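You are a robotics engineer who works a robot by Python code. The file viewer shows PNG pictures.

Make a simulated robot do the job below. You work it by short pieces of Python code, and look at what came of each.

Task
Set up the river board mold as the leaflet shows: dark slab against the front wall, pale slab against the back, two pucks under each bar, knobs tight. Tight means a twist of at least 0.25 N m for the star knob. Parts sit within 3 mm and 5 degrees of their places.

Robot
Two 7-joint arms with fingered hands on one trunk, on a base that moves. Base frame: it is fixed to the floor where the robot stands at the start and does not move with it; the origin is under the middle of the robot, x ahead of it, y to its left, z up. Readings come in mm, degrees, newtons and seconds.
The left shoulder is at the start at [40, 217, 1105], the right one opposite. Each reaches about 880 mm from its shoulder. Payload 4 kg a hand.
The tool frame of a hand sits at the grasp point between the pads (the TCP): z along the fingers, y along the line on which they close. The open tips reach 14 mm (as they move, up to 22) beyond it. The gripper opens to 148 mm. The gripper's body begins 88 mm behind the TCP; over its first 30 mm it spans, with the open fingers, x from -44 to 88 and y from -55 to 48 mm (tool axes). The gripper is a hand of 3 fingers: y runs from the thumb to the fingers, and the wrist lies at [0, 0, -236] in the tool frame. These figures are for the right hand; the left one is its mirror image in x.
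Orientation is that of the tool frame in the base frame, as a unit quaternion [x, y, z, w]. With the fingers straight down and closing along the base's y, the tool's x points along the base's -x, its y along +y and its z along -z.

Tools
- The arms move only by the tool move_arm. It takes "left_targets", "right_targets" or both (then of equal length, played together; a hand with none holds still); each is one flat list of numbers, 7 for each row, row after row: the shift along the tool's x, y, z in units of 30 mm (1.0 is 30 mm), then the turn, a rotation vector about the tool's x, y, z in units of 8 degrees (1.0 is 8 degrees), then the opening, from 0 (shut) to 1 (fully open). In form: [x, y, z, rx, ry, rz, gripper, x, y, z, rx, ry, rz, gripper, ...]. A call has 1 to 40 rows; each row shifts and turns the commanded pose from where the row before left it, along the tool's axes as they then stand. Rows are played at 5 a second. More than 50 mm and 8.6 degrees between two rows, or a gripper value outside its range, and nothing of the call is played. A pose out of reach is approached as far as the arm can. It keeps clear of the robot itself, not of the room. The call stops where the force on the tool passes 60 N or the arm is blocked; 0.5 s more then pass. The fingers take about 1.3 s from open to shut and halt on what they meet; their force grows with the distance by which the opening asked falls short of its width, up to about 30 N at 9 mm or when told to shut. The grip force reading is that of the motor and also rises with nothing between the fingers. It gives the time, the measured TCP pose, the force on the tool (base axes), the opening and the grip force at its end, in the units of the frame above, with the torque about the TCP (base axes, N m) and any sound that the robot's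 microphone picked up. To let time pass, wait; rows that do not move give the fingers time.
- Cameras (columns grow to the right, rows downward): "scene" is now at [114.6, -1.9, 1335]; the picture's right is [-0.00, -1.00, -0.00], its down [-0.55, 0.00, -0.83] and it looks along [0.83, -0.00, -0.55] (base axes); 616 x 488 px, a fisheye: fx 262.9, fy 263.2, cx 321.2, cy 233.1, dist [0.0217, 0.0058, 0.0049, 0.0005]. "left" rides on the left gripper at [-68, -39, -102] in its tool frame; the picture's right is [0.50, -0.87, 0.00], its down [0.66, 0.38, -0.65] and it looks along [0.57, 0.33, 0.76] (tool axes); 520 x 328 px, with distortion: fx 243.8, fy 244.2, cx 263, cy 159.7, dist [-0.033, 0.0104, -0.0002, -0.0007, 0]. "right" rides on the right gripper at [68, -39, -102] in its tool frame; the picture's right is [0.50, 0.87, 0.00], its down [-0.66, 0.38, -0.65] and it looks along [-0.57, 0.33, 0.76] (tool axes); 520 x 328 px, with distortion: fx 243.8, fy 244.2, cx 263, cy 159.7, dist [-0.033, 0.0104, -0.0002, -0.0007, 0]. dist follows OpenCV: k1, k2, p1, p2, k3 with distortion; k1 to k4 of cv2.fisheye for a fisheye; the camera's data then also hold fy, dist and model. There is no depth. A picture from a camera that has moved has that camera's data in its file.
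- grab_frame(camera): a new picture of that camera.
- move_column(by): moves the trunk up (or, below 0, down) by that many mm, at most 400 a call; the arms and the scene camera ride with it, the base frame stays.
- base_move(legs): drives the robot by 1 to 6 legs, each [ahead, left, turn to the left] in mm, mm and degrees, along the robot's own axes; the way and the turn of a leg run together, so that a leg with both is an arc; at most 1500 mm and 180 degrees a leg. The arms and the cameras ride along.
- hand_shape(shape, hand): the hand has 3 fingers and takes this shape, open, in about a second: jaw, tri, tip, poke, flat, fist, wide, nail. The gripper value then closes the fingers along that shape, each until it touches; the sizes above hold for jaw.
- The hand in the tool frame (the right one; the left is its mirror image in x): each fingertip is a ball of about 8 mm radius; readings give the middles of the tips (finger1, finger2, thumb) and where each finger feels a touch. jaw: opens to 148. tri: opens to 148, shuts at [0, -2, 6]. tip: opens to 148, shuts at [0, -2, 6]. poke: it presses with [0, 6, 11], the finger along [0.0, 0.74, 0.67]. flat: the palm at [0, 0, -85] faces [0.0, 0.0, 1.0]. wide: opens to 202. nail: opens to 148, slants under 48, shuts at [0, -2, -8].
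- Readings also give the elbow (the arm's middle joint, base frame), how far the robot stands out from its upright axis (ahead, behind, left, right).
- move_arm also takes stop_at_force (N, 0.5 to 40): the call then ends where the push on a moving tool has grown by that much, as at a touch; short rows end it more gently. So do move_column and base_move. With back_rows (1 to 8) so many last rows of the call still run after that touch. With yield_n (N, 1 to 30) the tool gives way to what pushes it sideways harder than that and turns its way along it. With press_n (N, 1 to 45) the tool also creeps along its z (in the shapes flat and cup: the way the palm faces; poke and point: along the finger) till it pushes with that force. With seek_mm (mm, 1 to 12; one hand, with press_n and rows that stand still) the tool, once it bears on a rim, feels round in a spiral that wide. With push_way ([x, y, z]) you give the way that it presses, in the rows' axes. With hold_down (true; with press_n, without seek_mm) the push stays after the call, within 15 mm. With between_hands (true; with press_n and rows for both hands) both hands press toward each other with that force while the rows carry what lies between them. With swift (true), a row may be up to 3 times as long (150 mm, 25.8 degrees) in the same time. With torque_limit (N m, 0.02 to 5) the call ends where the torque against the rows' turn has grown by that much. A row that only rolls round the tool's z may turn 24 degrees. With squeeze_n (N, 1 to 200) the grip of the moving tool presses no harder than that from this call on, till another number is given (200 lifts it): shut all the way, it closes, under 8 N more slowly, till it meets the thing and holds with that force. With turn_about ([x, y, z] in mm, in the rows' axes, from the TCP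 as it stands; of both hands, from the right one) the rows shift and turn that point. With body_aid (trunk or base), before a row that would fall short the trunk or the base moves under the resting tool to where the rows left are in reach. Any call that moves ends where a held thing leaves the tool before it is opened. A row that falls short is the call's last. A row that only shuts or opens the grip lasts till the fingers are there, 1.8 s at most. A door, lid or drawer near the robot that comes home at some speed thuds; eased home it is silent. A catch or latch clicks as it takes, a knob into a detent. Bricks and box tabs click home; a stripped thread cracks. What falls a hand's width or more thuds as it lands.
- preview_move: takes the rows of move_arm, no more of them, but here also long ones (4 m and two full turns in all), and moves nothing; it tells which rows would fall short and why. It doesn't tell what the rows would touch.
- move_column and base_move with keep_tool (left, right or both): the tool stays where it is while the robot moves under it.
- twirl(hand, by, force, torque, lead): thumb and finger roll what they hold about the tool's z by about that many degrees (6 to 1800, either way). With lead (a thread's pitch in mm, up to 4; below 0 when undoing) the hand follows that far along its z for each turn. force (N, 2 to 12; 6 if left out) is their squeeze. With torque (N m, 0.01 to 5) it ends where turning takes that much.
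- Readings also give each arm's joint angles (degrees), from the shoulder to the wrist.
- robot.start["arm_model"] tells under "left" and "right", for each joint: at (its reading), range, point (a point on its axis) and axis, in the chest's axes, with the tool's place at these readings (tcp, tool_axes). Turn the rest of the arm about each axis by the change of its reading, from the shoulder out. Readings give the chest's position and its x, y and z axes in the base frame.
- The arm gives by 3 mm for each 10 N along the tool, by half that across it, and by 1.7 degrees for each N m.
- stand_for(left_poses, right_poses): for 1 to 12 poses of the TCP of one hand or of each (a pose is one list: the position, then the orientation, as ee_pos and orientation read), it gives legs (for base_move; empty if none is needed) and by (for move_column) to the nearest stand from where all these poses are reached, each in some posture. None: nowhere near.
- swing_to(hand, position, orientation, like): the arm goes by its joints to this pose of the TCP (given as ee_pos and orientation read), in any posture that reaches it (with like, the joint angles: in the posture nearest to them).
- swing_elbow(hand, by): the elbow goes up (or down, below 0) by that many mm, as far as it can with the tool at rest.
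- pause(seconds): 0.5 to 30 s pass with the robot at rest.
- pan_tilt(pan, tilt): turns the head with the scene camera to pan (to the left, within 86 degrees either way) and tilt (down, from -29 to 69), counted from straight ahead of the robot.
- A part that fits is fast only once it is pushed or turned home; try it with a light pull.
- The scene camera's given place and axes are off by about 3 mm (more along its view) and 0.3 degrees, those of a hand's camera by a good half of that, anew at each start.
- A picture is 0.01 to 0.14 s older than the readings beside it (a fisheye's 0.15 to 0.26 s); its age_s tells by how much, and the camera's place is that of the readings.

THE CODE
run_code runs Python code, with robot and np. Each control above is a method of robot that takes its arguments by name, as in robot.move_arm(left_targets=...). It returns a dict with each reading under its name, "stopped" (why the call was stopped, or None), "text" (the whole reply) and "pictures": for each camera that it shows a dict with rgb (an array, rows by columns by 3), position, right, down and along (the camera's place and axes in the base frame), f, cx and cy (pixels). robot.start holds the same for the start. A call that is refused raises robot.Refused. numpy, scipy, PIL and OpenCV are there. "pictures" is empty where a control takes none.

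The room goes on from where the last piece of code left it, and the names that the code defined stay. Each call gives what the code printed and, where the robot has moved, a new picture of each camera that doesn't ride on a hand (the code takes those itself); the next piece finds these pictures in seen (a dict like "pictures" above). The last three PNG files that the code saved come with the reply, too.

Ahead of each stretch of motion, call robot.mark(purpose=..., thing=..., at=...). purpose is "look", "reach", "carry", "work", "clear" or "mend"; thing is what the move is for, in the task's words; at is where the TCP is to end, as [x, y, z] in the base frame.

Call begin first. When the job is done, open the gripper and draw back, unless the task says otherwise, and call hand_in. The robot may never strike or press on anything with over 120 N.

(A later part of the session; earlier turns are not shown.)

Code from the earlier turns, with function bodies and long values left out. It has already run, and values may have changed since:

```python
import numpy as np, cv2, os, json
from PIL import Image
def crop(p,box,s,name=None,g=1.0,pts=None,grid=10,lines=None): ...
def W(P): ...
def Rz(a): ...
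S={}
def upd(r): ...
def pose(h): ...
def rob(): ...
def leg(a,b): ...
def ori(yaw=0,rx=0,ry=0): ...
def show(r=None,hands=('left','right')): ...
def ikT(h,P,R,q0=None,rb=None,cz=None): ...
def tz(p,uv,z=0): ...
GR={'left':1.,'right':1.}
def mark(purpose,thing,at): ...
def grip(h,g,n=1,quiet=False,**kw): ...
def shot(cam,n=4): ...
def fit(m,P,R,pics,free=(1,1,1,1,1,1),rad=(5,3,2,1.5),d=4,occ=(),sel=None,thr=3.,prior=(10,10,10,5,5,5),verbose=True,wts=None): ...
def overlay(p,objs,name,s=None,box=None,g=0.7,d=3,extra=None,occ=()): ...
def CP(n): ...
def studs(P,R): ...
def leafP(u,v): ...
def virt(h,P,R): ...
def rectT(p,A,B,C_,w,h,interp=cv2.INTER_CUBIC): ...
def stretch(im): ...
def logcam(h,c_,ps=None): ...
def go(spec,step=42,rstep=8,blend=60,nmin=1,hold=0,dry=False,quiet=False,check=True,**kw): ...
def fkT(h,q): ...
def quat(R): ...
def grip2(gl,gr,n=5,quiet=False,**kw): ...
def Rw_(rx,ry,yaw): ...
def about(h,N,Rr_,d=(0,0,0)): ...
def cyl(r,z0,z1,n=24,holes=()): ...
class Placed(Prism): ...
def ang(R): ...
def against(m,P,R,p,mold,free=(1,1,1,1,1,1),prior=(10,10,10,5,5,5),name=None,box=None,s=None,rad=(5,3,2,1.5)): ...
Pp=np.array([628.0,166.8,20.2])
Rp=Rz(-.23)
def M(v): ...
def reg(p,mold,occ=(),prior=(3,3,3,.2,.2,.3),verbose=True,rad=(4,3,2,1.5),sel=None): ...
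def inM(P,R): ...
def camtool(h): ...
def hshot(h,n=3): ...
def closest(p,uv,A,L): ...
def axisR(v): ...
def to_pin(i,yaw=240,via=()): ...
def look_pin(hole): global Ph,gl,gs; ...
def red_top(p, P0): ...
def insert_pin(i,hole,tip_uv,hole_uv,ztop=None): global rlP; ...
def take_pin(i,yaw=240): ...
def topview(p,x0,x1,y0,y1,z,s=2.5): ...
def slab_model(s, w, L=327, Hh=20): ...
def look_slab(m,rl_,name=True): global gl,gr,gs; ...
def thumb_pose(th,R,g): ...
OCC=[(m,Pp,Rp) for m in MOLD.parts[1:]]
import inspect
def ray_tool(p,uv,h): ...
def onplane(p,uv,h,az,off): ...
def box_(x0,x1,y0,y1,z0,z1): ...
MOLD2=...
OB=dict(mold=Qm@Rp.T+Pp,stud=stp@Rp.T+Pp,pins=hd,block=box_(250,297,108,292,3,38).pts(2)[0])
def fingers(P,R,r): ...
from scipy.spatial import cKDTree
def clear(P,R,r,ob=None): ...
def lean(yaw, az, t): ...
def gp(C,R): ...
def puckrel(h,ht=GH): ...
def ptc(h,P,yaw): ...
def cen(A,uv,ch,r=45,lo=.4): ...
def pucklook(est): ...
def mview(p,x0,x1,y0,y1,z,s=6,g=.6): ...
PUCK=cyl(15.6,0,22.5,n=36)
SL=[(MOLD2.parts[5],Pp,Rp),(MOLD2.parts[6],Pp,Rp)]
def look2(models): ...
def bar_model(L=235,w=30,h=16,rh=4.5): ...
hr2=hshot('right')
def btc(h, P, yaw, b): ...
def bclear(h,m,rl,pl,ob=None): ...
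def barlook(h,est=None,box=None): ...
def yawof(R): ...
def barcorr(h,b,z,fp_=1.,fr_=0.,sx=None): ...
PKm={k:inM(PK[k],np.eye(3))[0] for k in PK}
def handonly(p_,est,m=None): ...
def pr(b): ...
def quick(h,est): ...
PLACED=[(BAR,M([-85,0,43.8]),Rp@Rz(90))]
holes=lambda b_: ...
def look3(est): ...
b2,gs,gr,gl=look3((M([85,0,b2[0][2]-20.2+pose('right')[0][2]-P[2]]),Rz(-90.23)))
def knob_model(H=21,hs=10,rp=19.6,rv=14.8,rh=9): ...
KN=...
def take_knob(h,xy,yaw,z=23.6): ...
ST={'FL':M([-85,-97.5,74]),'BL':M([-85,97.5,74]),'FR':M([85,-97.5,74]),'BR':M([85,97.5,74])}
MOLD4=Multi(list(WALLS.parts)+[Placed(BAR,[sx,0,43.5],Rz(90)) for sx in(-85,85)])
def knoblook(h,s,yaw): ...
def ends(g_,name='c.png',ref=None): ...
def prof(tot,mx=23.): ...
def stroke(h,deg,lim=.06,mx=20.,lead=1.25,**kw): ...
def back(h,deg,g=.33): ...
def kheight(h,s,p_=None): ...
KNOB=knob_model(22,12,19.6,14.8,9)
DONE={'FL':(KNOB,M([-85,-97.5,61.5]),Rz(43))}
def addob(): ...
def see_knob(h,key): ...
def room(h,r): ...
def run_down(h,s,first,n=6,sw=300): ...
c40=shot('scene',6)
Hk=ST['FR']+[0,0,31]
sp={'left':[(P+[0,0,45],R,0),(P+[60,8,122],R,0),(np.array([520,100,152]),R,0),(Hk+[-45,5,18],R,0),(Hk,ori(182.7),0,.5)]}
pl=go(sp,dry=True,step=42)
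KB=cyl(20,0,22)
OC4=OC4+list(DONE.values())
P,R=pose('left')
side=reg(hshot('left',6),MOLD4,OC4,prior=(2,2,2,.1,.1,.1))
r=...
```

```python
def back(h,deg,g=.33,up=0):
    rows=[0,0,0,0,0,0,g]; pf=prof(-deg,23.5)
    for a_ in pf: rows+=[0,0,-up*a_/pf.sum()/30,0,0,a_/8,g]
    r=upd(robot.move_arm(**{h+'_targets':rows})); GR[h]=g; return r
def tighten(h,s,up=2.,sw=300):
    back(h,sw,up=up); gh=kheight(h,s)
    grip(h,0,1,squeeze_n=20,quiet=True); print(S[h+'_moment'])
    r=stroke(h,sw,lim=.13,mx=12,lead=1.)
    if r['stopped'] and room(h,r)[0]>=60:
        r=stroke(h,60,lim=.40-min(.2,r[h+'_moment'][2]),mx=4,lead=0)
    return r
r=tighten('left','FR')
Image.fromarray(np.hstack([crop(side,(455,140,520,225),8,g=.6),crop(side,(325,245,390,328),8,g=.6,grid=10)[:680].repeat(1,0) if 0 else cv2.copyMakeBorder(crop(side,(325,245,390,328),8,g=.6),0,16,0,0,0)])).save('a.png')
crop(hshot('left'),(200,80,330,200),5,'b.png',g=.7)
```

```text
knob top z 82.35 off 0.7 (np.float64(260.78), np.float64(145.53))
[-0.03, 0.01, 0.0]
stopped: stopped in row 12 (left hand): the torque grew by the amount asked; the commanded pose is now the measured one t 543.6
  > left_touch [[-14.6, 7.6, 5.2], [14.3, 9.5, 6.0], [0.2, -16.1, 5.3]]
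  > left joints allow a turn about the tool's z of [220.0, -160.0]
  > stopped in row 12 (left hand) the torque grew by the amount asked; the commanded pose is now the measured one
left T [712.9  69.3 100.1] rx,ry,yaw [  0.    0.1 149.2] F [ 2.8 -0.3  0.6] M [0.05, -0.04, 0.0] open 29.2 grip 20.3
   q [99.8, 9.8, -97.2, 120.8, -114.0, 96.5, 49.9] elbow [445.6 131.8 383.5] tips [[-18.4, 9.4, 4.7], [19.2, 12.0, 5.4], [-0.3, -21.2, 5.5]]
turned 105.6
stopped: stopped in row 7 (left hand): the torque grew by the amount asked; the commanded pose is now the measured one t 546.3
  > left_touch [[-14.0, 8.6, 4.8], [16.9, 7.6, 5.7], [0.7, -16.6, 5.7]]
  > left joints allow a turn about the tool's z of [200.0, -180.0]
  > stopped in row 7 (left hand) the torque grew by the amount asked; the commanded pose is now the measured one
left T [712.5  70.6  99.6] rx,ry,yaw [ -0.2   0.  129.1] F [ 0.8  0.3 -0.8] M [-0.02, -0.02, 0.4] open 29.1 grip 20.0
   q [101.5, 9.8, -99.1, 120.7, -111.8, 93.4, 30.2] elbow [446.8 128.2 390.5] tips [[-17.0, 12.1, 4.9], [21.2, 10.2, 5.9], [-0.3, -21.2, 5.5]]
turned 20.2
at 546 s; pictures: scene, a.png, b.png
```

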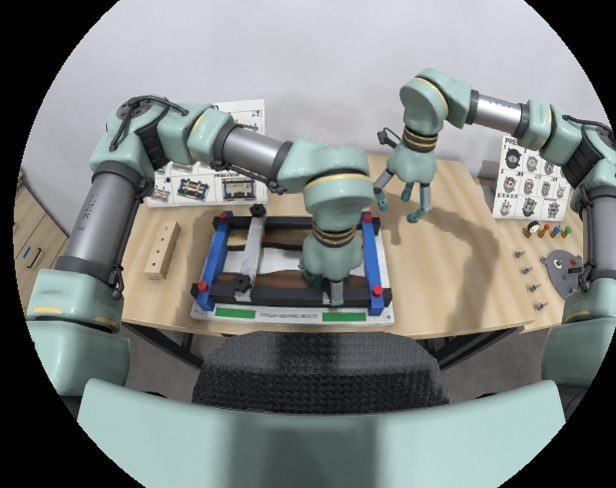

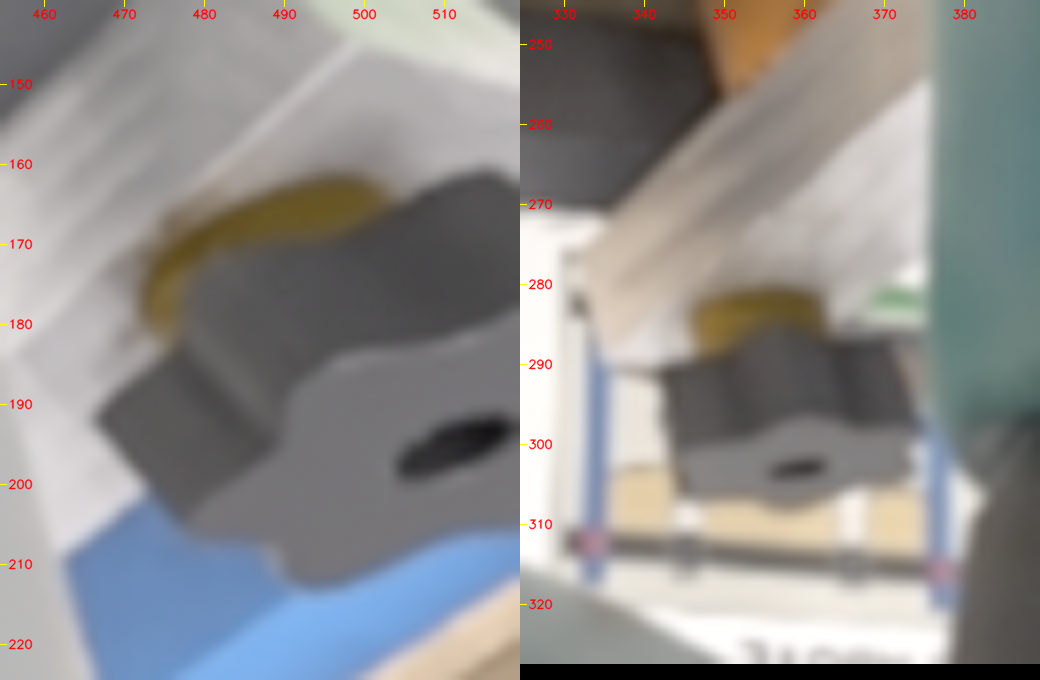

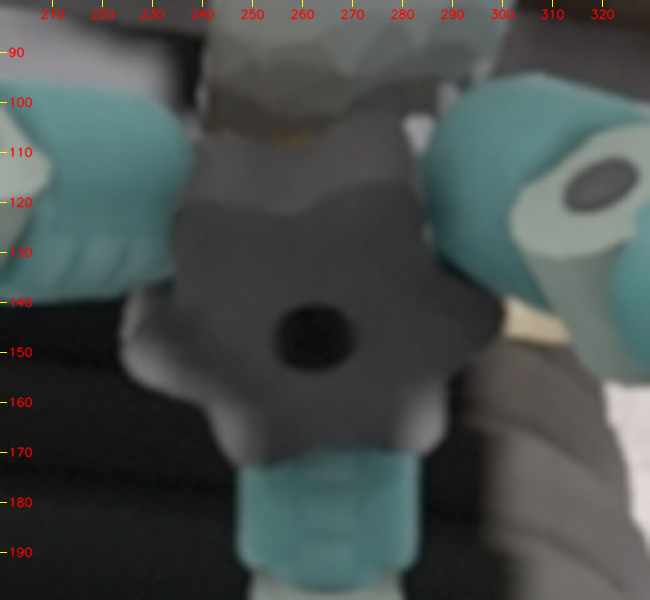

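```python
DONE['FR']=(KNOB,M([85,-97.5,61]),Rz(15)); addob()
uv=[(192,402),(196,383),(203,366),(215,351),(232,339),(247,334),(258,331.5),(320,332),(382,331.5),(395,335),(410,341),(425,350),(436,361),(444,380),(449,400)]
rb=rob()
for z in(50,100,150,200):
    q=tz(c40,uv,z)[:,:2]-rb[:2]; print(z,np.round(q).astype(int).tolist(),np.linalg.norm(q,axis=1).max().round())
K4=fit(KNOB,KN['K4'][0],Rz(40),[reg(c40,MOLD4,OC4,verbose=False),side,gl],free=(1,1,0,0,0,1),d=1.5,prior=(10,10,10,5,5,20))
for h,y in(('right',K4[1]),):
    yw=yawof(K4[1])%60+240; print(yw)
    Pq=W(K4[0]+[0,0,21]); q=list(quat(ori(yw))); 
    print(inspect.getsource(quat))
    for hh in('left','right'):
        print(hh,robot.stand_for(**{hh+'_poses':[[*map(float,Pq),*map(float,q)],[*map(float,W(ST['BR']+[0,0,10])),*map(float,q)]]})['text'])
crop(hr2,(0,0,520,328),1,None); 
```

```text
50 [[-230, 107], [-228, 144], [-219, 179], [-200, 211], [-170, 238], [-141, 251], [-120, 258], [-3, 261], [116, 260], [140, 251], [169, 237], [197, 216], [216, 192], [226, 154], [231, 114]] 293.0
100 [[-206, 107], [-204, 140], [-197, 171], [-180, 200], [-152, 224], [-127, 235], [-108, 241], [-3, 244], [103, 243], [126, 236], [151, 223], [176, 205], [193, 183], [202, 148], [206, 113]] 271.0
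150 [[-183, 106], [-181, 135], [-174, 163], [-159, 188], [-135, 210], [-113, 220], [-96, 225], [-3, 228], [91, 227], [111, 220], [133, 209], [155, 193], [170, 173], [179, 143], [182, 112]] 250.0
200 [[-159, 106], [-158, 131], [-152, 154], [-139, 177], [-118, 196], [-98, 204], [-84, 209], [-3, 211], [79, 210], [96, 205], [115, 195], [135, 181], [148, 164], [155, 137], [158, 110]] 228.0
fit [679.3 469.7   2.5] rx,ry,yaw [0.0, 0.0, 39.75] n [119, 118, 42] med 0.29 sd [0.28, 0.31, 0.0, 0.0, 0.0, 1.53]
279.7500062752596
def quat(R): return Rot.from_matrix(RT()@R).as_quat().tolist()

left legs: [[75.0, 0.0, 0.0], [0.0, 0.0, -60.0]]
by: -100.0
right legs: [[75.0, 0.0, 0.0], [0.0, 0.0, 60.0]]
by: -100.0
at 546 s; pictures: scene
```

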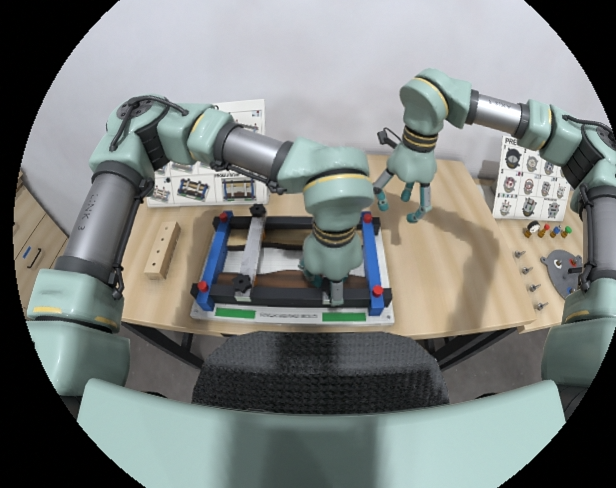

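```python
goal=(590,-286,121)
for P_,y in((K4[0]+[0,0,21],280),(K4[0]+[0,0,110],280),(ST['BR']+[0,0,8],280),(ST['BR']+[0,0,8],40)):
    print(ikT('right',P_,ori(y),q0=[95,30,-102,60,-110,97,-80 if y>100 else 140],rb=goal)[:3])
print(leg(rob(),goal))
mark('clear','star knob',[620,60,165])
grip('left',.34,1,quiet=True)
P,R=pose('left')
go({'left':[(P+[0,0,48],R,.34,.7),(np.array([620,60,165]),ori(150),.34)]})
```

```text
(array([  87.3,   41.5, -102. ,   42. , -109.6,   95.2,  -97.9]), np.float64(0.0), np.float64(0.0))
(array([  97.8,   42.2, -106.2,   43.9, -111.3,  105.2, -101.7]), np.float64(0.0), np.float64(0.0))
(array([  98.5,   71.2,  -98.3,  113.1, -121.8,  107.8,  -61.8]), np.float64(0.0), np.float64(0.0))
(array([  71.8,   69.8,  -64.5,  113.1, -136. ,  124.7,  169. ]), np.float64(0.0), np.float64(0.0))
[12.591552418283673, 106.65999719322272, 30.72377065116882]
stopped: None t 549.3
  > left joints allow a turn about the tool's z of [210.0, -160.0]
left T [619.1  58.9 164.7] rx,ry,yaw [ -0.   -0.3 149.7] F [0.3 0.4 0. ] M [0.01, -0.0, -0.02] open 51.3 grip 0.0
   q [107.9, 26.5, -92.8, 132.1, -105.7, 99.9, 43.2] elbow [340.2  91.9 427.5] tips [[-27.5, 16.3, 5.0], [28.7, 16.0, 5.5], [0.2, -33.5, 6.6]]
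at 549 s; pictures: scene
```

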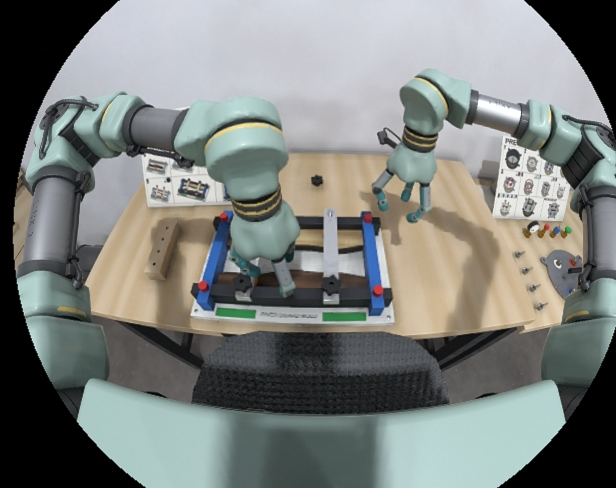

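```python
mark('reach','star knob',K4[0]+[0,0,21])
r=upd(robot.base_move(legs=[[float(x) for x in leg(rob(),goal)]])); show(r); print(rob())
c41=shot('scene',6); oc=OC4+[DONE['FR']]
Pq,Rq=fit(MOLD4,Pp,Rp,[c41],occ=oc,prior=(10,10,3,.2,.2,1),rad=(6,4,3,2,1.5))
g41=reg(c41,MOLD4,oc,prior=(10,10,3,.2,.2,1),rad=(6,4,3,2,1.5))
k4=fit(KNOB,*K4,[g41],free=(1,1,0,0,0,1),d=1.5,prior=(10,10,10,5,5,20))
overlay(g41,[(MOLD4,Pp,Rp),(KNOB,*k4)],'a.png',occ=oc,d=6)
```

```text
stopped: None t 551.4
left T [355.9 -41.8 164.2] rx,ry,yaw [   0.1   -0.2 -179.2] F [ 0.1 -0.4  0.4] M [0.01, -0.0, -0.02] open 51.3 grip 0.1
   q [107.9, 26.4, -92.8, 132.0, -105.6, 99.9, 43.2] elbow [ 100.4 -156.6  423.5] tips [[-27.5, 16.3, 5.0], [28.7, 16.0, 5.5], [0.2, -33.5, 6.6]]
right T [480.  220.5 160.4] rx,ry,yaw [ -0.1   0.  -58.8] F [0.5 1.1 0.5] M [0.01, 0.0, -0.01] open 50.5 grip 0.1
   q [108.0, 35.5, -102.4, 102.4, -108.5, 102.8, -57.2] elbow [757.1 214.  416.6] tips [[28.5, 16.9, 7.0], [-28.3, 17.3, 5.7], [0.1, -33.0, 6.5]]
[ 592.6 -287.8  121.3]
fit [630.1 166.9  20.6] rx,ry,yaw [0.11, 0.25, -0.09] n [1340] med 0.17 sd [0.07, 0.16, 0.2, 0.08, 0.07, 0.05]
fit [630.1 166.9  20.6] rx,ry,yaw [0.11, 0.25, -0.09] n [1340] med 0.17 sd [0.07, 0.16, 0.2, 0.08, 0.07, 0.05]
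fit [678.6 469.9   2.5] rx,ry,yaw [0.0, 0.0, 38.14] n [120] med 0.19 sd [0.43, 0.49, 0.0, 0.0, 0.0, 2.28]
at 551 s; pictures: scene, a.png
```

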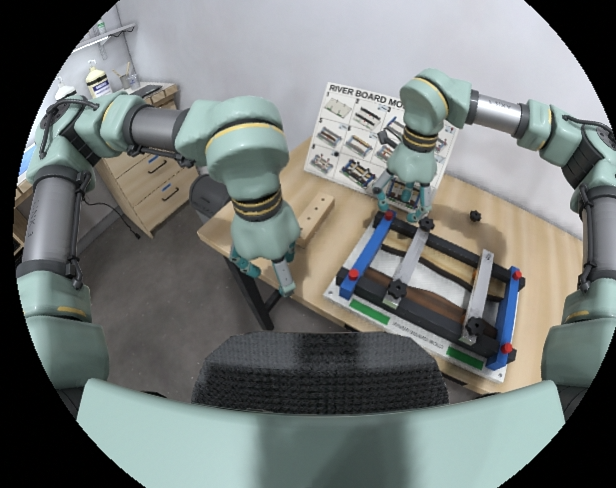

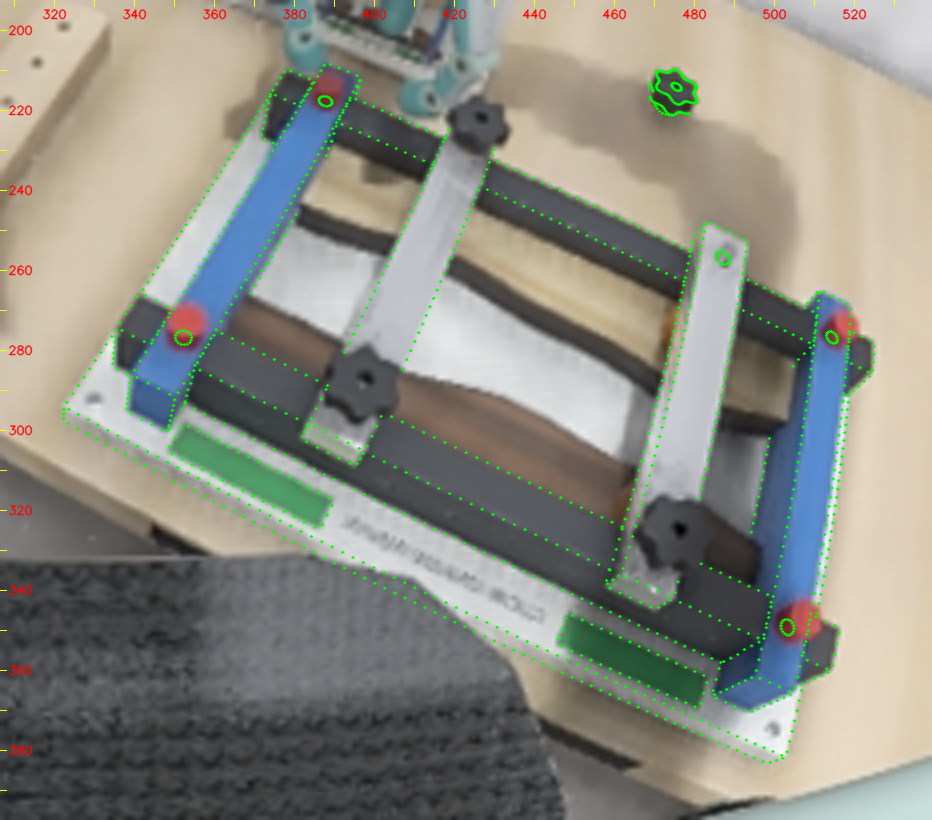

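```python
DX=np.array([2.1,.1,0])
KN['K4']=(k4[0]+DX,39); Gk=KN['K4'][0]+[0,0,21]
sp={'right':[(np.array([650,320,150]),ori(288),.34),(Gk+[6,-25,80],ori(279),.34),(Gk+[0,0,36],ori(279),.34)]}
pl=go(sp,dry=True,step=38); print([min(clear(P_,R_,33).values()) for P_,R_,g in pl['right']])
print([round(float(cKDTree(OB['leaf']).query(P_+R_@[80,-46,-108])[0])) for P_,R_,g in pl['right']])
go(sp,step=38)
k=see_knob('right','K4')
```

```text
11 rows: every row is in reach
right fingertips at the last pose, as now bent (base frame): [[1492.0, -289.0, 913.0], [1472.0, -343.0, 912.0], [1434.0, -299.0, 912.0]]
[48.6, 39.7, 37.9, 35.8, 48.9, 59.0, 66.7, 87.8, 81.1, 76.6, 77.3]
[217, 196, 175, 155, 132, 109, 89, 80, 89, 100, 107]
stopped: None t 554.3
  > right joints allow a turn about the tool's z of [270.0, -70.0]
right T [680.7 469.7  59.9] rx,ry,yaw [  0.2   0.1 -81.1] F [-0.6 -0.8  0.5] M [-0.02, 0.05, 0.03] open 50.5 grip 0.1
   q [95.1, 44.7, -109.7, 49.4, -105.7, 95.7, -93.6] elbow [813.1 220.3 337.5] tips [[28.5, 16.9, 7.0], [-27.7, 16.2, 5.6], [0.1, -33.0, 6.5]]
fit [678.9 473.7   3. ] rx,ry,yaw [0.0, 0.0, 37.98] n [113] med 0.29 sd [0.1, 0.09, 0.0, 0.0, 0.0, 0.47]
at 554 s; pictures: scene, a.png
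```

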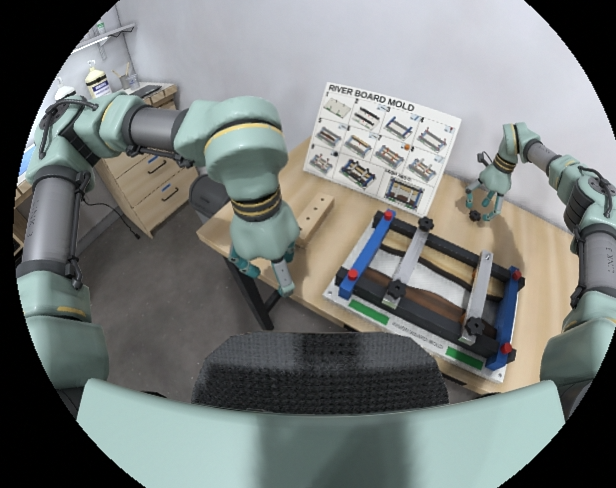

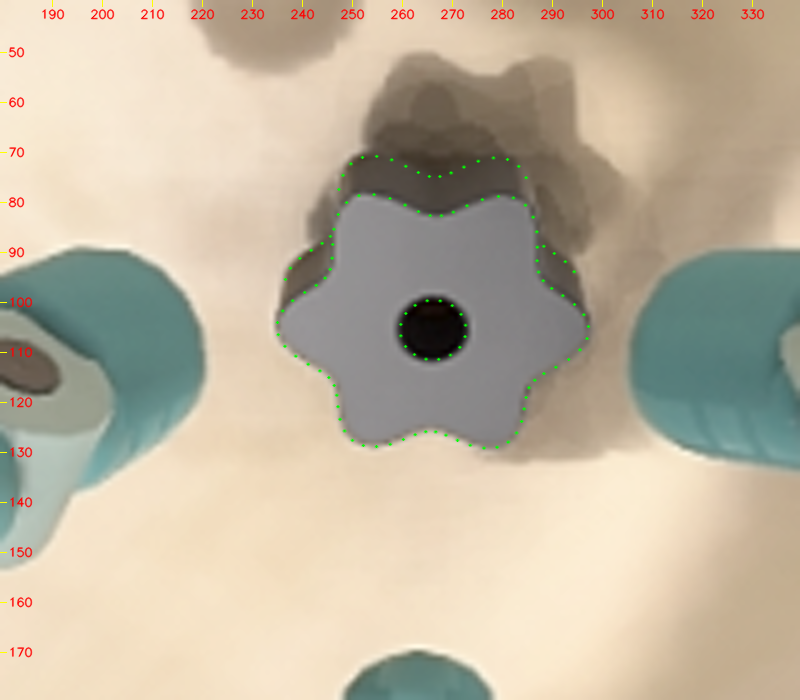

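```python
RK=take_knob('right',(679.1,474.0),278,z=23.8)
assert 26<S['right_opening']<35 and len(S['right_touch'])==3
P,R=pose('right'); Hk=ST['BR']+DX+[0,0,31]
sp={'right':[(P+[0,-2,45],R,0),(P+[8,-45,112],R,0),(Hk+[-6,45,14],R,0),(Hk,ori(278),0,.5)]}
pl=go(sp,dry=True,step=36); print([min(clear(P_,R_,23).values()) for P_,R_,g in pl['right']])
print(bclear('right',KB,(np.array([0,0,22.]),np.diag([1.,-1,-1])),pl))
mark('carry','star knob',Hk-[0,0,20])
go(sp,step=36)
OC4=OC4+[DONE['FR']]
def knoblook(h,s,yaw):
    P,R=pose(h); est=(P-DX+R@[0,0,21.],Rz(yaw)); oc=OC4+[(KNOB,*est)]
    gs=reg(shot('scene',6),MOLD4,oc,prior=(6,6,3,.2,.2,.5),rad=(5,3,2,1.5)); p_=hshot(h); gh=reg(p_,MOLD4,oc,prior=(4,4,3,.1,.1,.2),rad=(6,4,3,2,1.5))
    k=fit(KNOB,*est,[gh,gs],d=1.5,free=(1,1,1,0,0,1),prior=(10,10,10,3,3,10)); print('knob-stud',k[0]-ST[s],'tcp-stud',P-DX-ST[s])
    overlay(gh,[(KNOB,*k)],'a.png',box=(190,30,330,180),s=6,extra=np.array([ST[s],ST[s]-[0,0,12.5]]))
    overlay(gs,[(KNOB,*k)],'b.png',extra=np.array([ST[s]]))
    overlay(gh,[(MOLD4,Pp,Rp)],'c.png',box=(0,0,520,328),s=2,occ=oc)
    return k,gh,gs
k,gh,gs=knoblook('right','BR',278)
```

```text
stopped: None t 557.4
  > left_mean force [0.01, -0.06, 0.01]
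  > right_mean force [0.01, 0.16, 0.33]
  > right_touch [[15.1, 8.0, 5.8], [-16.0, 9.7, 4.8], [-0.4, -16.3, 5.9]]
  > right joints allow a turn about the tool's z of [270.0, -80.0]
right T [676.6 472.5  22.8] rx,ry,yaw [ -0.2  -0.2 -82.1] F [1.  0.3 0. ] M [0.0, 0.01, 0.01] open 29.5 grip 14.2
   q [90.5, 42.7, -108.5, 45.5, -104.4, 92.4, -93.0] elbow [799.9 225.  319.2] tips [[18.7, 11.0, 6.3], [-20.3, 10.8, 4.7], [-0.6, -21.2, 6.2]]
fit [676.2 472.3   3.6] rx,ry,yaw [1.56, 0.44, -81.29] n [57] med 0.11 sd [0.52, 0.62, 0.52, 1.3, 1.4, 0.94]
in hand [-0.  -0.5 19.2] [-1.8  0.3] tips centre (array([-0.7,  0.8]), np.float64(21.973252357032106))
11 rows: every row is in reach
right fingertips at the last pose, as now bent (base frame): [[1417.0, -494.0, 978.0], [1403.0, -530.0, 978.0], [1380.0, -500.0, 978.0]]
[83.4, 78.4, 80.9, 93.8, 95.2, 69.0, 48.7, 30.2, 22.4, 19.5, 19.0]
[133, 127, 124, 123, 96, 66, 43, 23, 12, 11, 15]
stopped: None t 560.2
  > right_touch [[15.2, 9.1, 5.5], [-16.3, 9.0, 4.5], [-0.2, -16.4, 5.6]]
  > right joints allow a turn about the tool's z of [240.0, -110.0]
right T [715.6 265.8 124.7] rx,ry,yaw [  0.1  -0.1 -82.2] F [-0.2 -0.1  0. ] M [0.05, 0.02, -0.01] open 29.5 grip 14.3
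   q [112.7, 71.6, -110.5, 114.8, -117.5, 106.7, -58.8] elbow [975.1 150.3 367.3] tips [[18.7, 11.0, 6.3], [-20.3, 10.8, 4.7], [-0.2, -21.4, 4.8]]
fit [628.  166.3  20.9] rx,ry,yaw [0.14, 0.11, -0.06] n [1356] med 0.16 sd [0.07, 0.16, 0.19, 0.08, 0.07, 0.04]
fit [627.5 168.5  22.7] rx,ry,yaw [-0.33, 0.25, -0.64] n [456] med 0.34 sd [0.13, 0.14, 0.19, 0.05, 0.06, 0.04]
fit [715.  263.3 103.5] rx,ry,yaw [0.0, 0.0, -81.62] n [59, 9] med 0.11 sd [0.16, 0.17, 0.29, 0.0, 0.0, 0.4]
knob-stud [ 1.6 -0.6  9.3] tcp-stud [ 0.1  1.7 30.5]
at 560 s; pictures: scene, a.png, b.png, c.png
```

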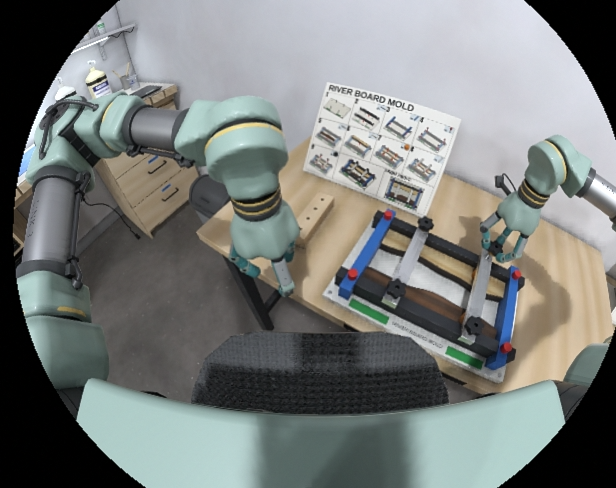

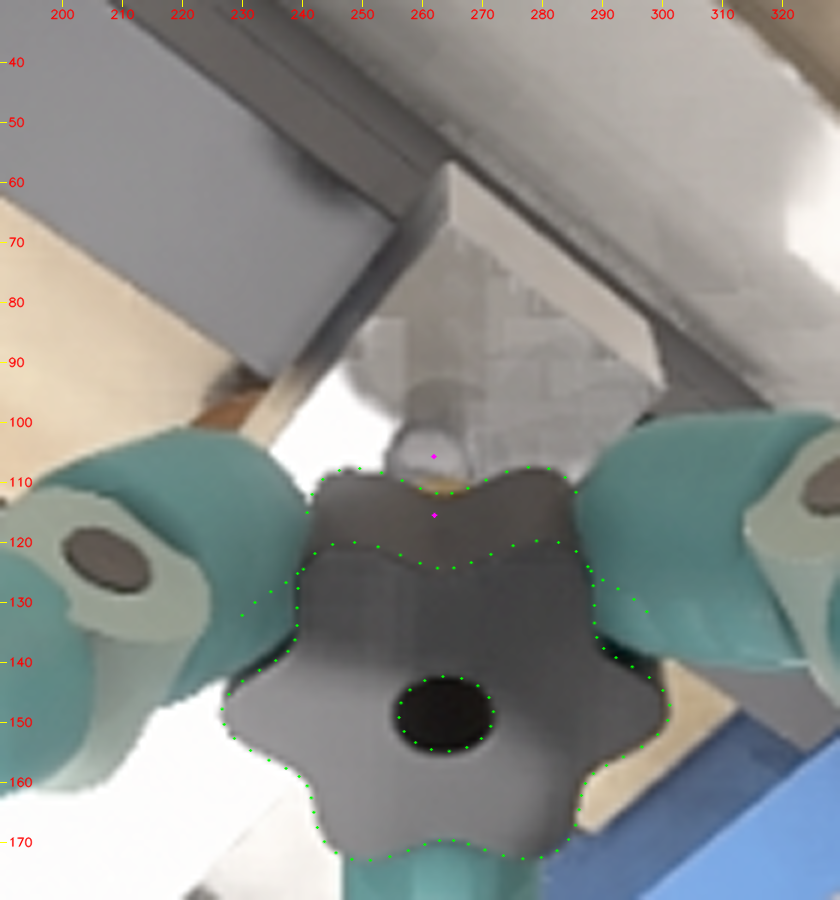

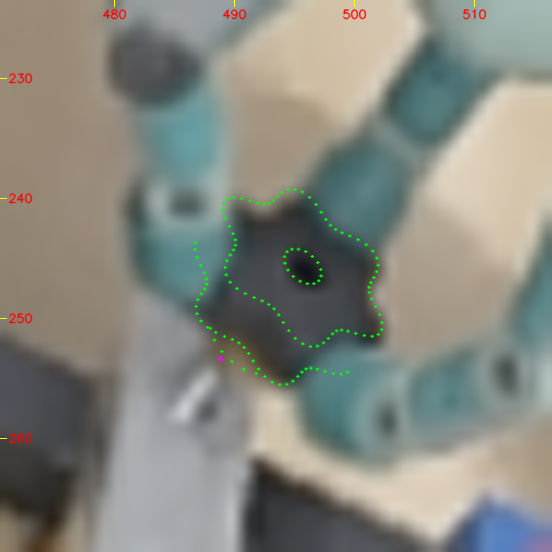

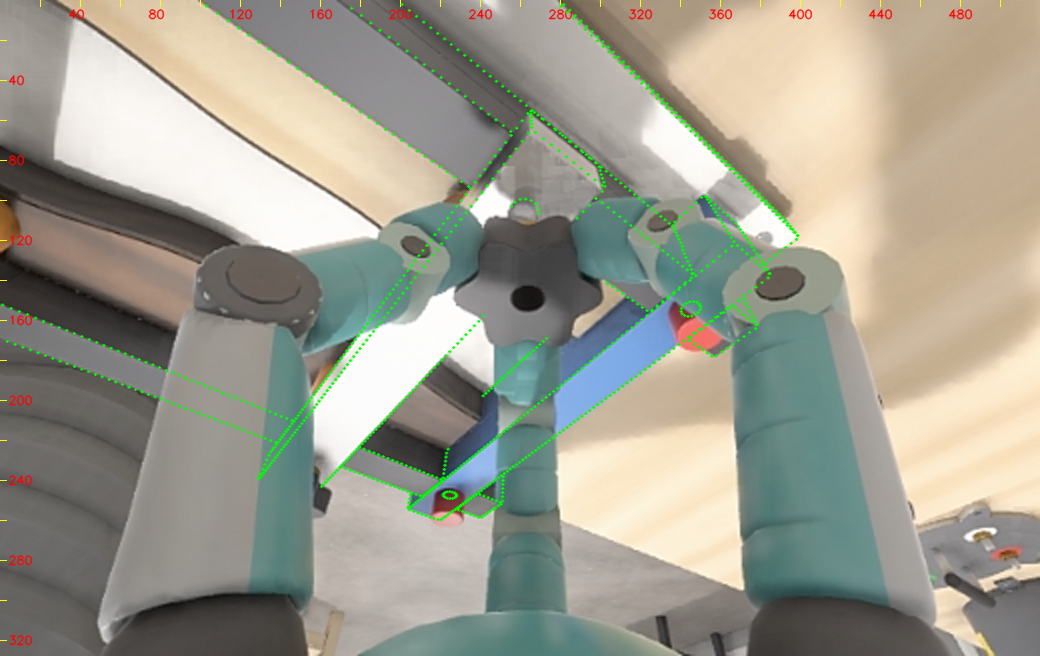

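```python
P,R=pose('right')
r=go({'right':[(P+[-1.7,.1,-4],R,0,.2),(P+[-1.7,.1,-21],R,0,.1)]},stop_at_force=3.5,blend=0)
print(pose('right')[0]-P)
k,gh,gs=knoblook('right','BR',278)
```

```text
stopped: stopped in row 6 (right hand): the force on the tool changed by as much as was asked; the commanded pose now lies on the row's line, as far along as the tool got t 562.0
  > right_touch [[13.6, 8.8, 5.7], [-15.6, 7.6, 4.5], [-0.4, -15.8, 6.8]]
  > right joints allow a turn about the tool's z of [240.0, -120.0]
  > stopped in row 6 (right hand) the force on the tool changed by as much as was asked; the commanded pose now lies on the row's line, as far along as the tool got
right T [713.8 265.  107.6] rx,ry,yaw [  0.1  -0.1 -82.2] F [-1.3  1.7  0.1] M [0.02, 0.03, -0.03] open 29.9 grip 13.4
   q [110.0, 71.5, -110.5, 115.1, -117.9, 103.8, -57.0] elbow [973.1 149.2 364. ] tips [[18.7, 11.0, 6.3], [-20.3, 10.8, 4.7], [0.9, -20.9, 6.4]]
[ -1.8  -0.7 -17.1]
fit [628.  166.2  21. ] rx,ry,yaw [0.11, 0.08, -0.08] n [1329] med 0.17 sd [0.07, 0.16, 0.2, 0.08, 0.07, 0.04]
fit [628.4 167.3  22.2] rx,ry,yaw [-0.3, 0.11, -0.65] n [435] med 0.36 sd [0.12, 0.14, 0.19, 0.05, 0.06, 0.04]
fit [712.6 263.6  86.2] rx,ry,yaw [0.0, 0.0, -82.31] n [61, 8] med 0.12 sd [0.22, 0.24, 0.36, 0.0, 0.0, 0.46]
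knob-stud [-0.8 -0.3 -8. ] tcp-stud [-1.7  1.  13.4]
at 562 s; pictures: scene, a.png, b.png, c.png
```

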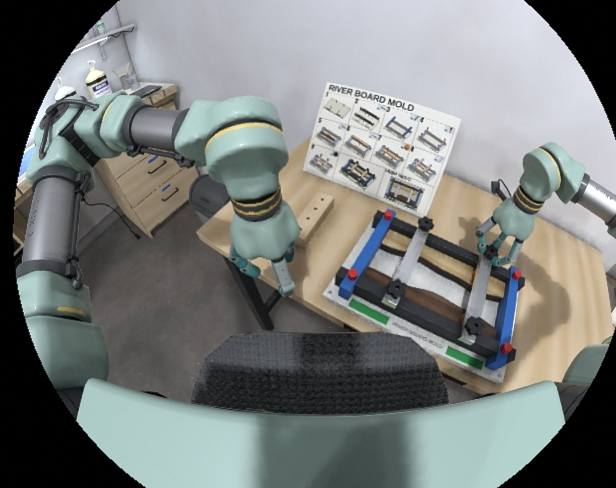

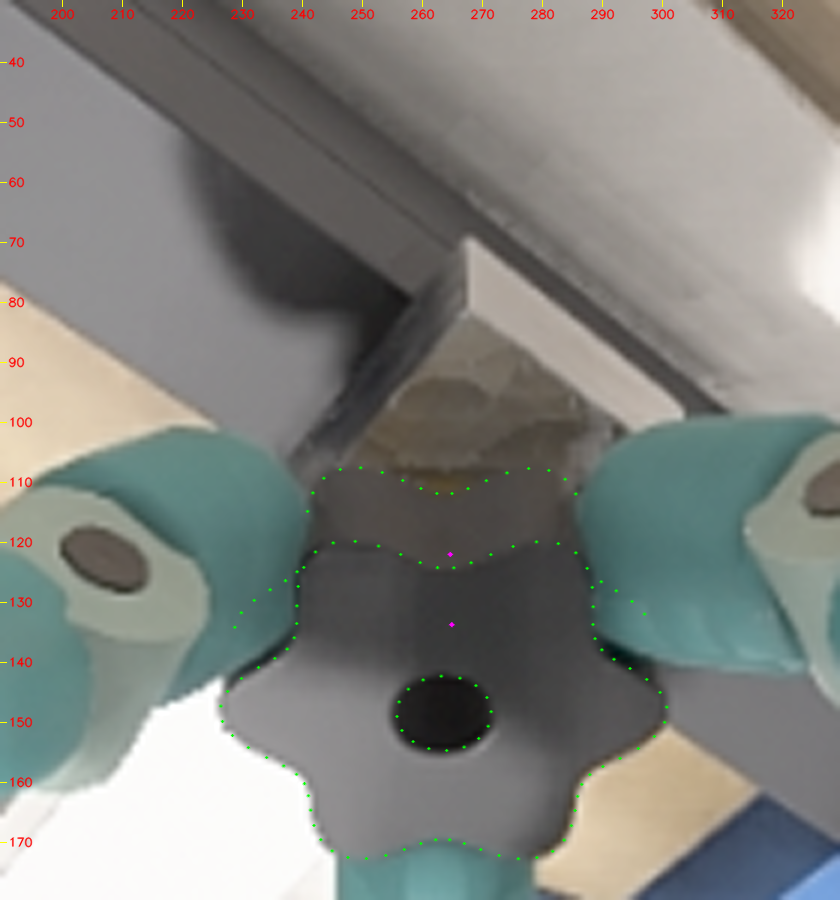

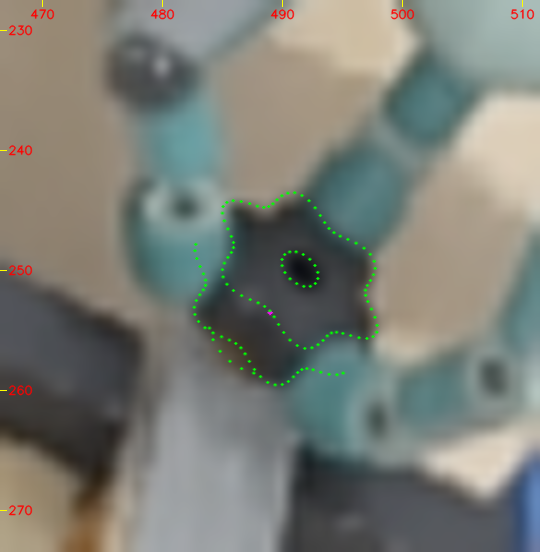

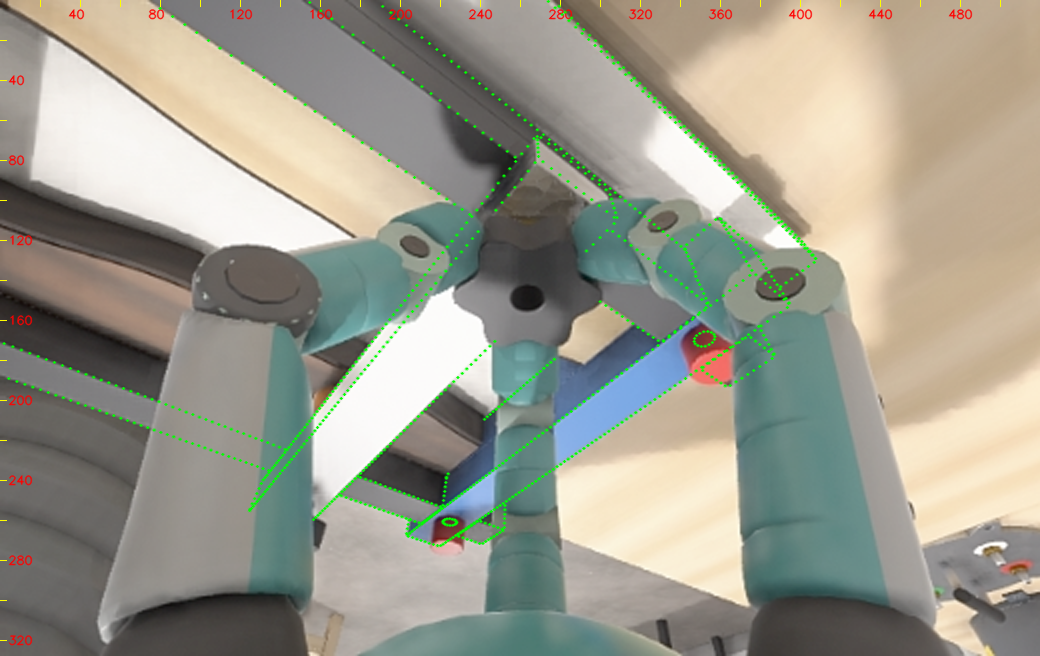

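```python
mark('work','star knob',pose('right')[0]-[0,0,5])
r=stroke('right',216,lim=.15,lead=0,press_n=3.5)
for i in range(4):
    if r['stopped']: break
    back('right',300); kheight('right','BR')
    grip('right',0,1,squeeze_n=20,quiet=True)
    r=stroke('right',300,lim=.13,lead=.8)
print(room('right',r))
```

```text
stopped: None t 565.3
  > right_touch [[14.6, 8.4, 4.2], [-15.6, 9.4, 5.0], [0.1, -15.7, 5.2]]
  > right joints allow a turn about the tool's z of [20.0, -330.0]
right T [714.6 263.7 105.3] rx,ry,yaw [ 0.   0.  62.1] F [-1.1 -2.4  1.4] M [-0.04, -0.01, 0.04] open 30.0 grip 14.2
   q [85.8, 72.4, -80.8, 115.1, -128.3, 117.0, 152.5] elbow [972.8 153.6 318.5] tips [[19.5, 11.5, 4.5], [-20.3, 10.8, 4.7], [0.0, -20.2, 4.8]]
turned 215.7
knob top z 87.15 off 2.9 (np.float64(263.13), np.float64(148.72))
stopped: None t 576.0
  > right_touch [[16.2, 8.2, 4.9], [-14.2, 8.0, 5.2], [0.3, -16.8, 4.6]]
  > right joints allow a turn about the tool's z of [20.0, -330.0]
right T [714.4 264.2 104.5] rx,ry,yaw [-0.   0.2 61.8] F [ 0.2 -3.  -1.7] M [-0.04, 0.0, 0.06] open 30.9 grip 20.1
   q [84.1, 72.4, -79.4, 115.0, -128.8, 116.8, 152.7] elbow [972.9 152.2 314.4] tips [[20.5, 10.2, 5.2], [-17.4, 11.6, 5.2], [-0.5, -21.8, 4.9]]
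turned 300.4
knob top z 86.2 off 2.9 (np.float64(262.8), np.float64(146.81))
stopped: None t 585.8
  > right_touch [[15.2, 8.8, 5.7], [-14.0, 7.8, 5.4], [0.4, -16.9, 5.9]]
  > right joints allow a turn about the tool's z of [20.0, -330.0]
right T [714.8 264.  103.9] rx,ry,yaw [ 0.   0.  61.8] F [-0.9 -1.1 -0.6] M [-0.01, 0.0, 0.04] open 29.4 grip 14.4
   q [83.3, 72.3, -78.3, 115.1, -129.3, 117.5, 152.4] elbow [972.5 151.2 315.4] tips [[19.1, 11.3, 6.5], [-19.1, 10.9, 4.5], [0.0, -21.8, 6.0]]
turned 300.3
knob top z 84.95 off 3.1 (np.float64(261.52), np.float64(144.15))
stopped: None t 595.7
  > right_touch [[13.9, 9.0, 5.7], [-14.2, 9.3, 6.0], [-0.7, -17.3, 5.0]]
  > right joints allow a turn about the tool's z of [20.0, -330.0]
right T [714.7 264.6 104.6] rx,ry,yaw [-0.2  0.3 61.8] F [-2.7 -1.4 -0.1] M [0.02, 0.03, 0.04] open 30.1 grip 20.2
   q [84.0, 72.4, -79.1, 114.9, -128.7, 116.9, 152.6] elbow [971.5 153.4 318.1] tips [[17.6, 10.8, 6.2], [-17.3, 10.9, 6.4], [-0.3, -21.4, 3.9]]
turned 300.2
knob top z 83.95 off 2.8 (np.float64(262.02), np.float64(144.13))
stopped: None t 605.4
  > right_touch [[15.1, 9.2, 5.4], [-13.8, 8.5, 5.5], [0.3, -16.2, 6.3]]
  > right joints allow a turn about the tool's z of [20.0, -330.0]
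right T [713.  264.5 104.1] rx,ry,yaw [ 0.2  0.  62.3] F [-0.7 -0.5  0.9] M [-0.06, 0.01, 0.05] open 28.5 grip 19.9
   q [84.5, 72.2, -79.4, 115.2, -129.0, 117.3, 152.2] elbow [969.2 154.2 317.3] tips [[19.1, 10.8, 5.7], [-17.9, 10.7, 5.0], [0.1, -21.6, 6.0]]
turned 299.8
[20.0, -330.0]
at 605 s; pictures: scene
```

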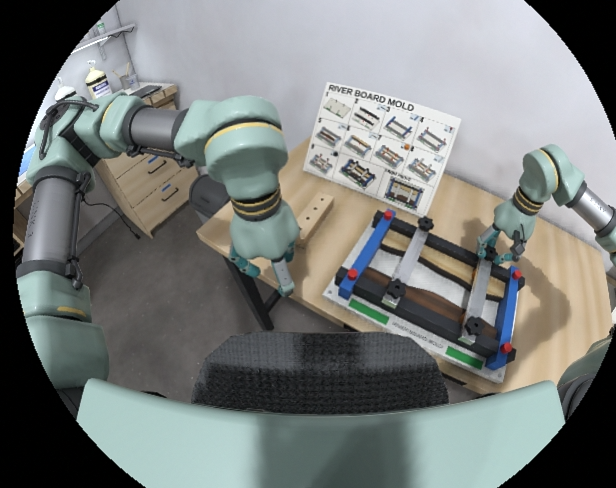

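```python
r=tighten('right','BR',up=-2.5)
crop(hshot('right'),(200,80,330,200),5,'b.png',g=.7)
```

```text
knob top z 82.75 off 2.5 (np.float64(262.39), np.float64(146.07))
[-0.04, 0.0, -0.01]
stopped: stopped in row 13 (right hand): the torque grew by the amount asked; the commanded pose is now the measured one t 614.2
  > right_touch [[13.8, 8.7, 5.4], [-14.1, 7.6, 5.4], [-0.3, -17.4, 5.1]]
  > right joints allow a turn about the tool's z of [200.0, -150.0]
  > stopped in row 13 (right hand) the torque grew by the amount asked; the commanded pose is now the measured one
right T [714.3 263.4 101.5] rx,ry,yaw [   0.2    0.2 -119.6] F [ 2.2 -0.8  0.1] M [-0.03, -0.01, 0.04] open 26.8 grip 20.3
   q [99.0, 72.5, -98.4, 115.3, -122.1, 107.7, -21.0] elbow [974.8 151.  343.5] tips [[16.9, 10.4, 4.9], [-16.9, 10.5, 5.3], [0.2, -21.0, 5.0]]
turned 121.7
stopped: stopped in row 7 (right hand): the torque grew by the amount asked; the commanded pose is now the measured one t 616.8
  > right_touch [[15.5, 7.6, 5.7], [-12.7, 9.5, 5.3], [0.9, -18.1, 4.6]]
  > right joints allow a turn about the tool's z of [180.0, -170.0]
  > stopped in row 7 (right hand) the torque grew by the amount asked; the commanded pose is now the measured one
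right T [713.4 263.3 102.2] rx,ry,yaw [  -0.1    0.1 -136.8] F [-0.2 -0.2  0. ] M [0.05, -0.01, 0.45] open 26.7 grip 19.6
   q [97.1, 72.5, -96.0, 115.3, -122.9, 108.9, -4.3] elbow [976.1 150.7 341.8] tips [[18.6, 8.4, 6.6], [-16.6, 11.4, 5.3], [0.2, -21.0, 5.0]]
turned 17.2
at 617 s; pictures: scene, b.png
```

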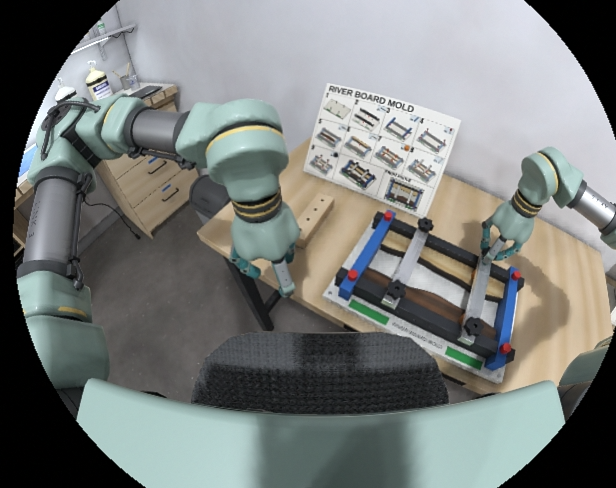

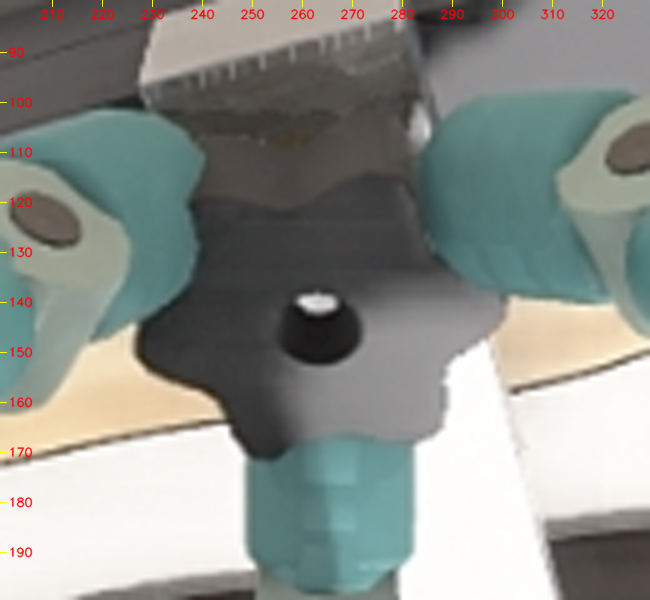

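```python
DONE['BR']=(KNOB,M([85,97.5,60.5]),Rz(50)); addob()
mark('clear','star knob',[900,170,175])
grip('right',.34,1,quiet=True)
P,R=pose('right')
go({'right':[(P+[0,0,48],R,.34,.7),(P+[55,-25,68],ori(200),.45),(np.array([900,170,175]),ori(150),.75)]})
oc=list(OCC)+SL+[(PUCK,M(PKm[k]),np.eye(3)) for k in PKm]+list(DONE.values())
cF=shot('scene',8); gF=reg(cF,MOLD4,oc,prior=(6,6,3,.2,.2,.5),rad=(5,3,2,1.5)); hF=reg(hshot('right',6),MOLD4,oc,prior=(4,4,3,.1,.1,.2),rad=(6,4,3,2,1.5))
ob=[(MOLD2,Pp,Rp)]+PLACED+[(PUCK,M(PKm[k]),np.eye(3)) for k in PKm]+list(DONE.values())
overlay(gF,ob,'a.png',occ=ob,d=6)
overlay(hF,ob,'b.png',box=(0,0,520,328),s=2,occ=ob,d=5)
crop(cF,(290,70,560,400),4,'c.png',.9,grid=0)
```

```text
stopped: None t 620.9
  > right joints allow a turn about the tool's z of [160.0, -210.0]
right T [900.6 171.4 176.9] rx,ry,yaw [ -0.2   0.1 149.9] F [-0.1 -0.6 -0.2] M [0.0, 0.01, 0.04] open 108.5 grip 0.1
   q [105.7, 104.5, -83.0, 126.3, -135.3, 142.3, 29.0] elbow [1093.4   -3.7  314.5] tips [[55.2, 31.6, 6.6], [-54.8, 31.1, 6.9], [-0.8, -64.2, 5.6]]
fit [628.1 166.2  20.9] rx,ry,yaw [0.09, 0.1, -0.09] n [1380] med 0.17 sd [0.07, 0.16, 0.2, 0.08, 0.07, 0.04]
fit [628.2 168.9  22.5] rx,ry,yaw [-0.22, 0.01, -0.34] n [1052] med 0.4 sd [0.15, 0.12, 0.14, 0.07, 0.04, 0.05]
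at 621 s; pictures: scene, a.png, b.png, c.png
```

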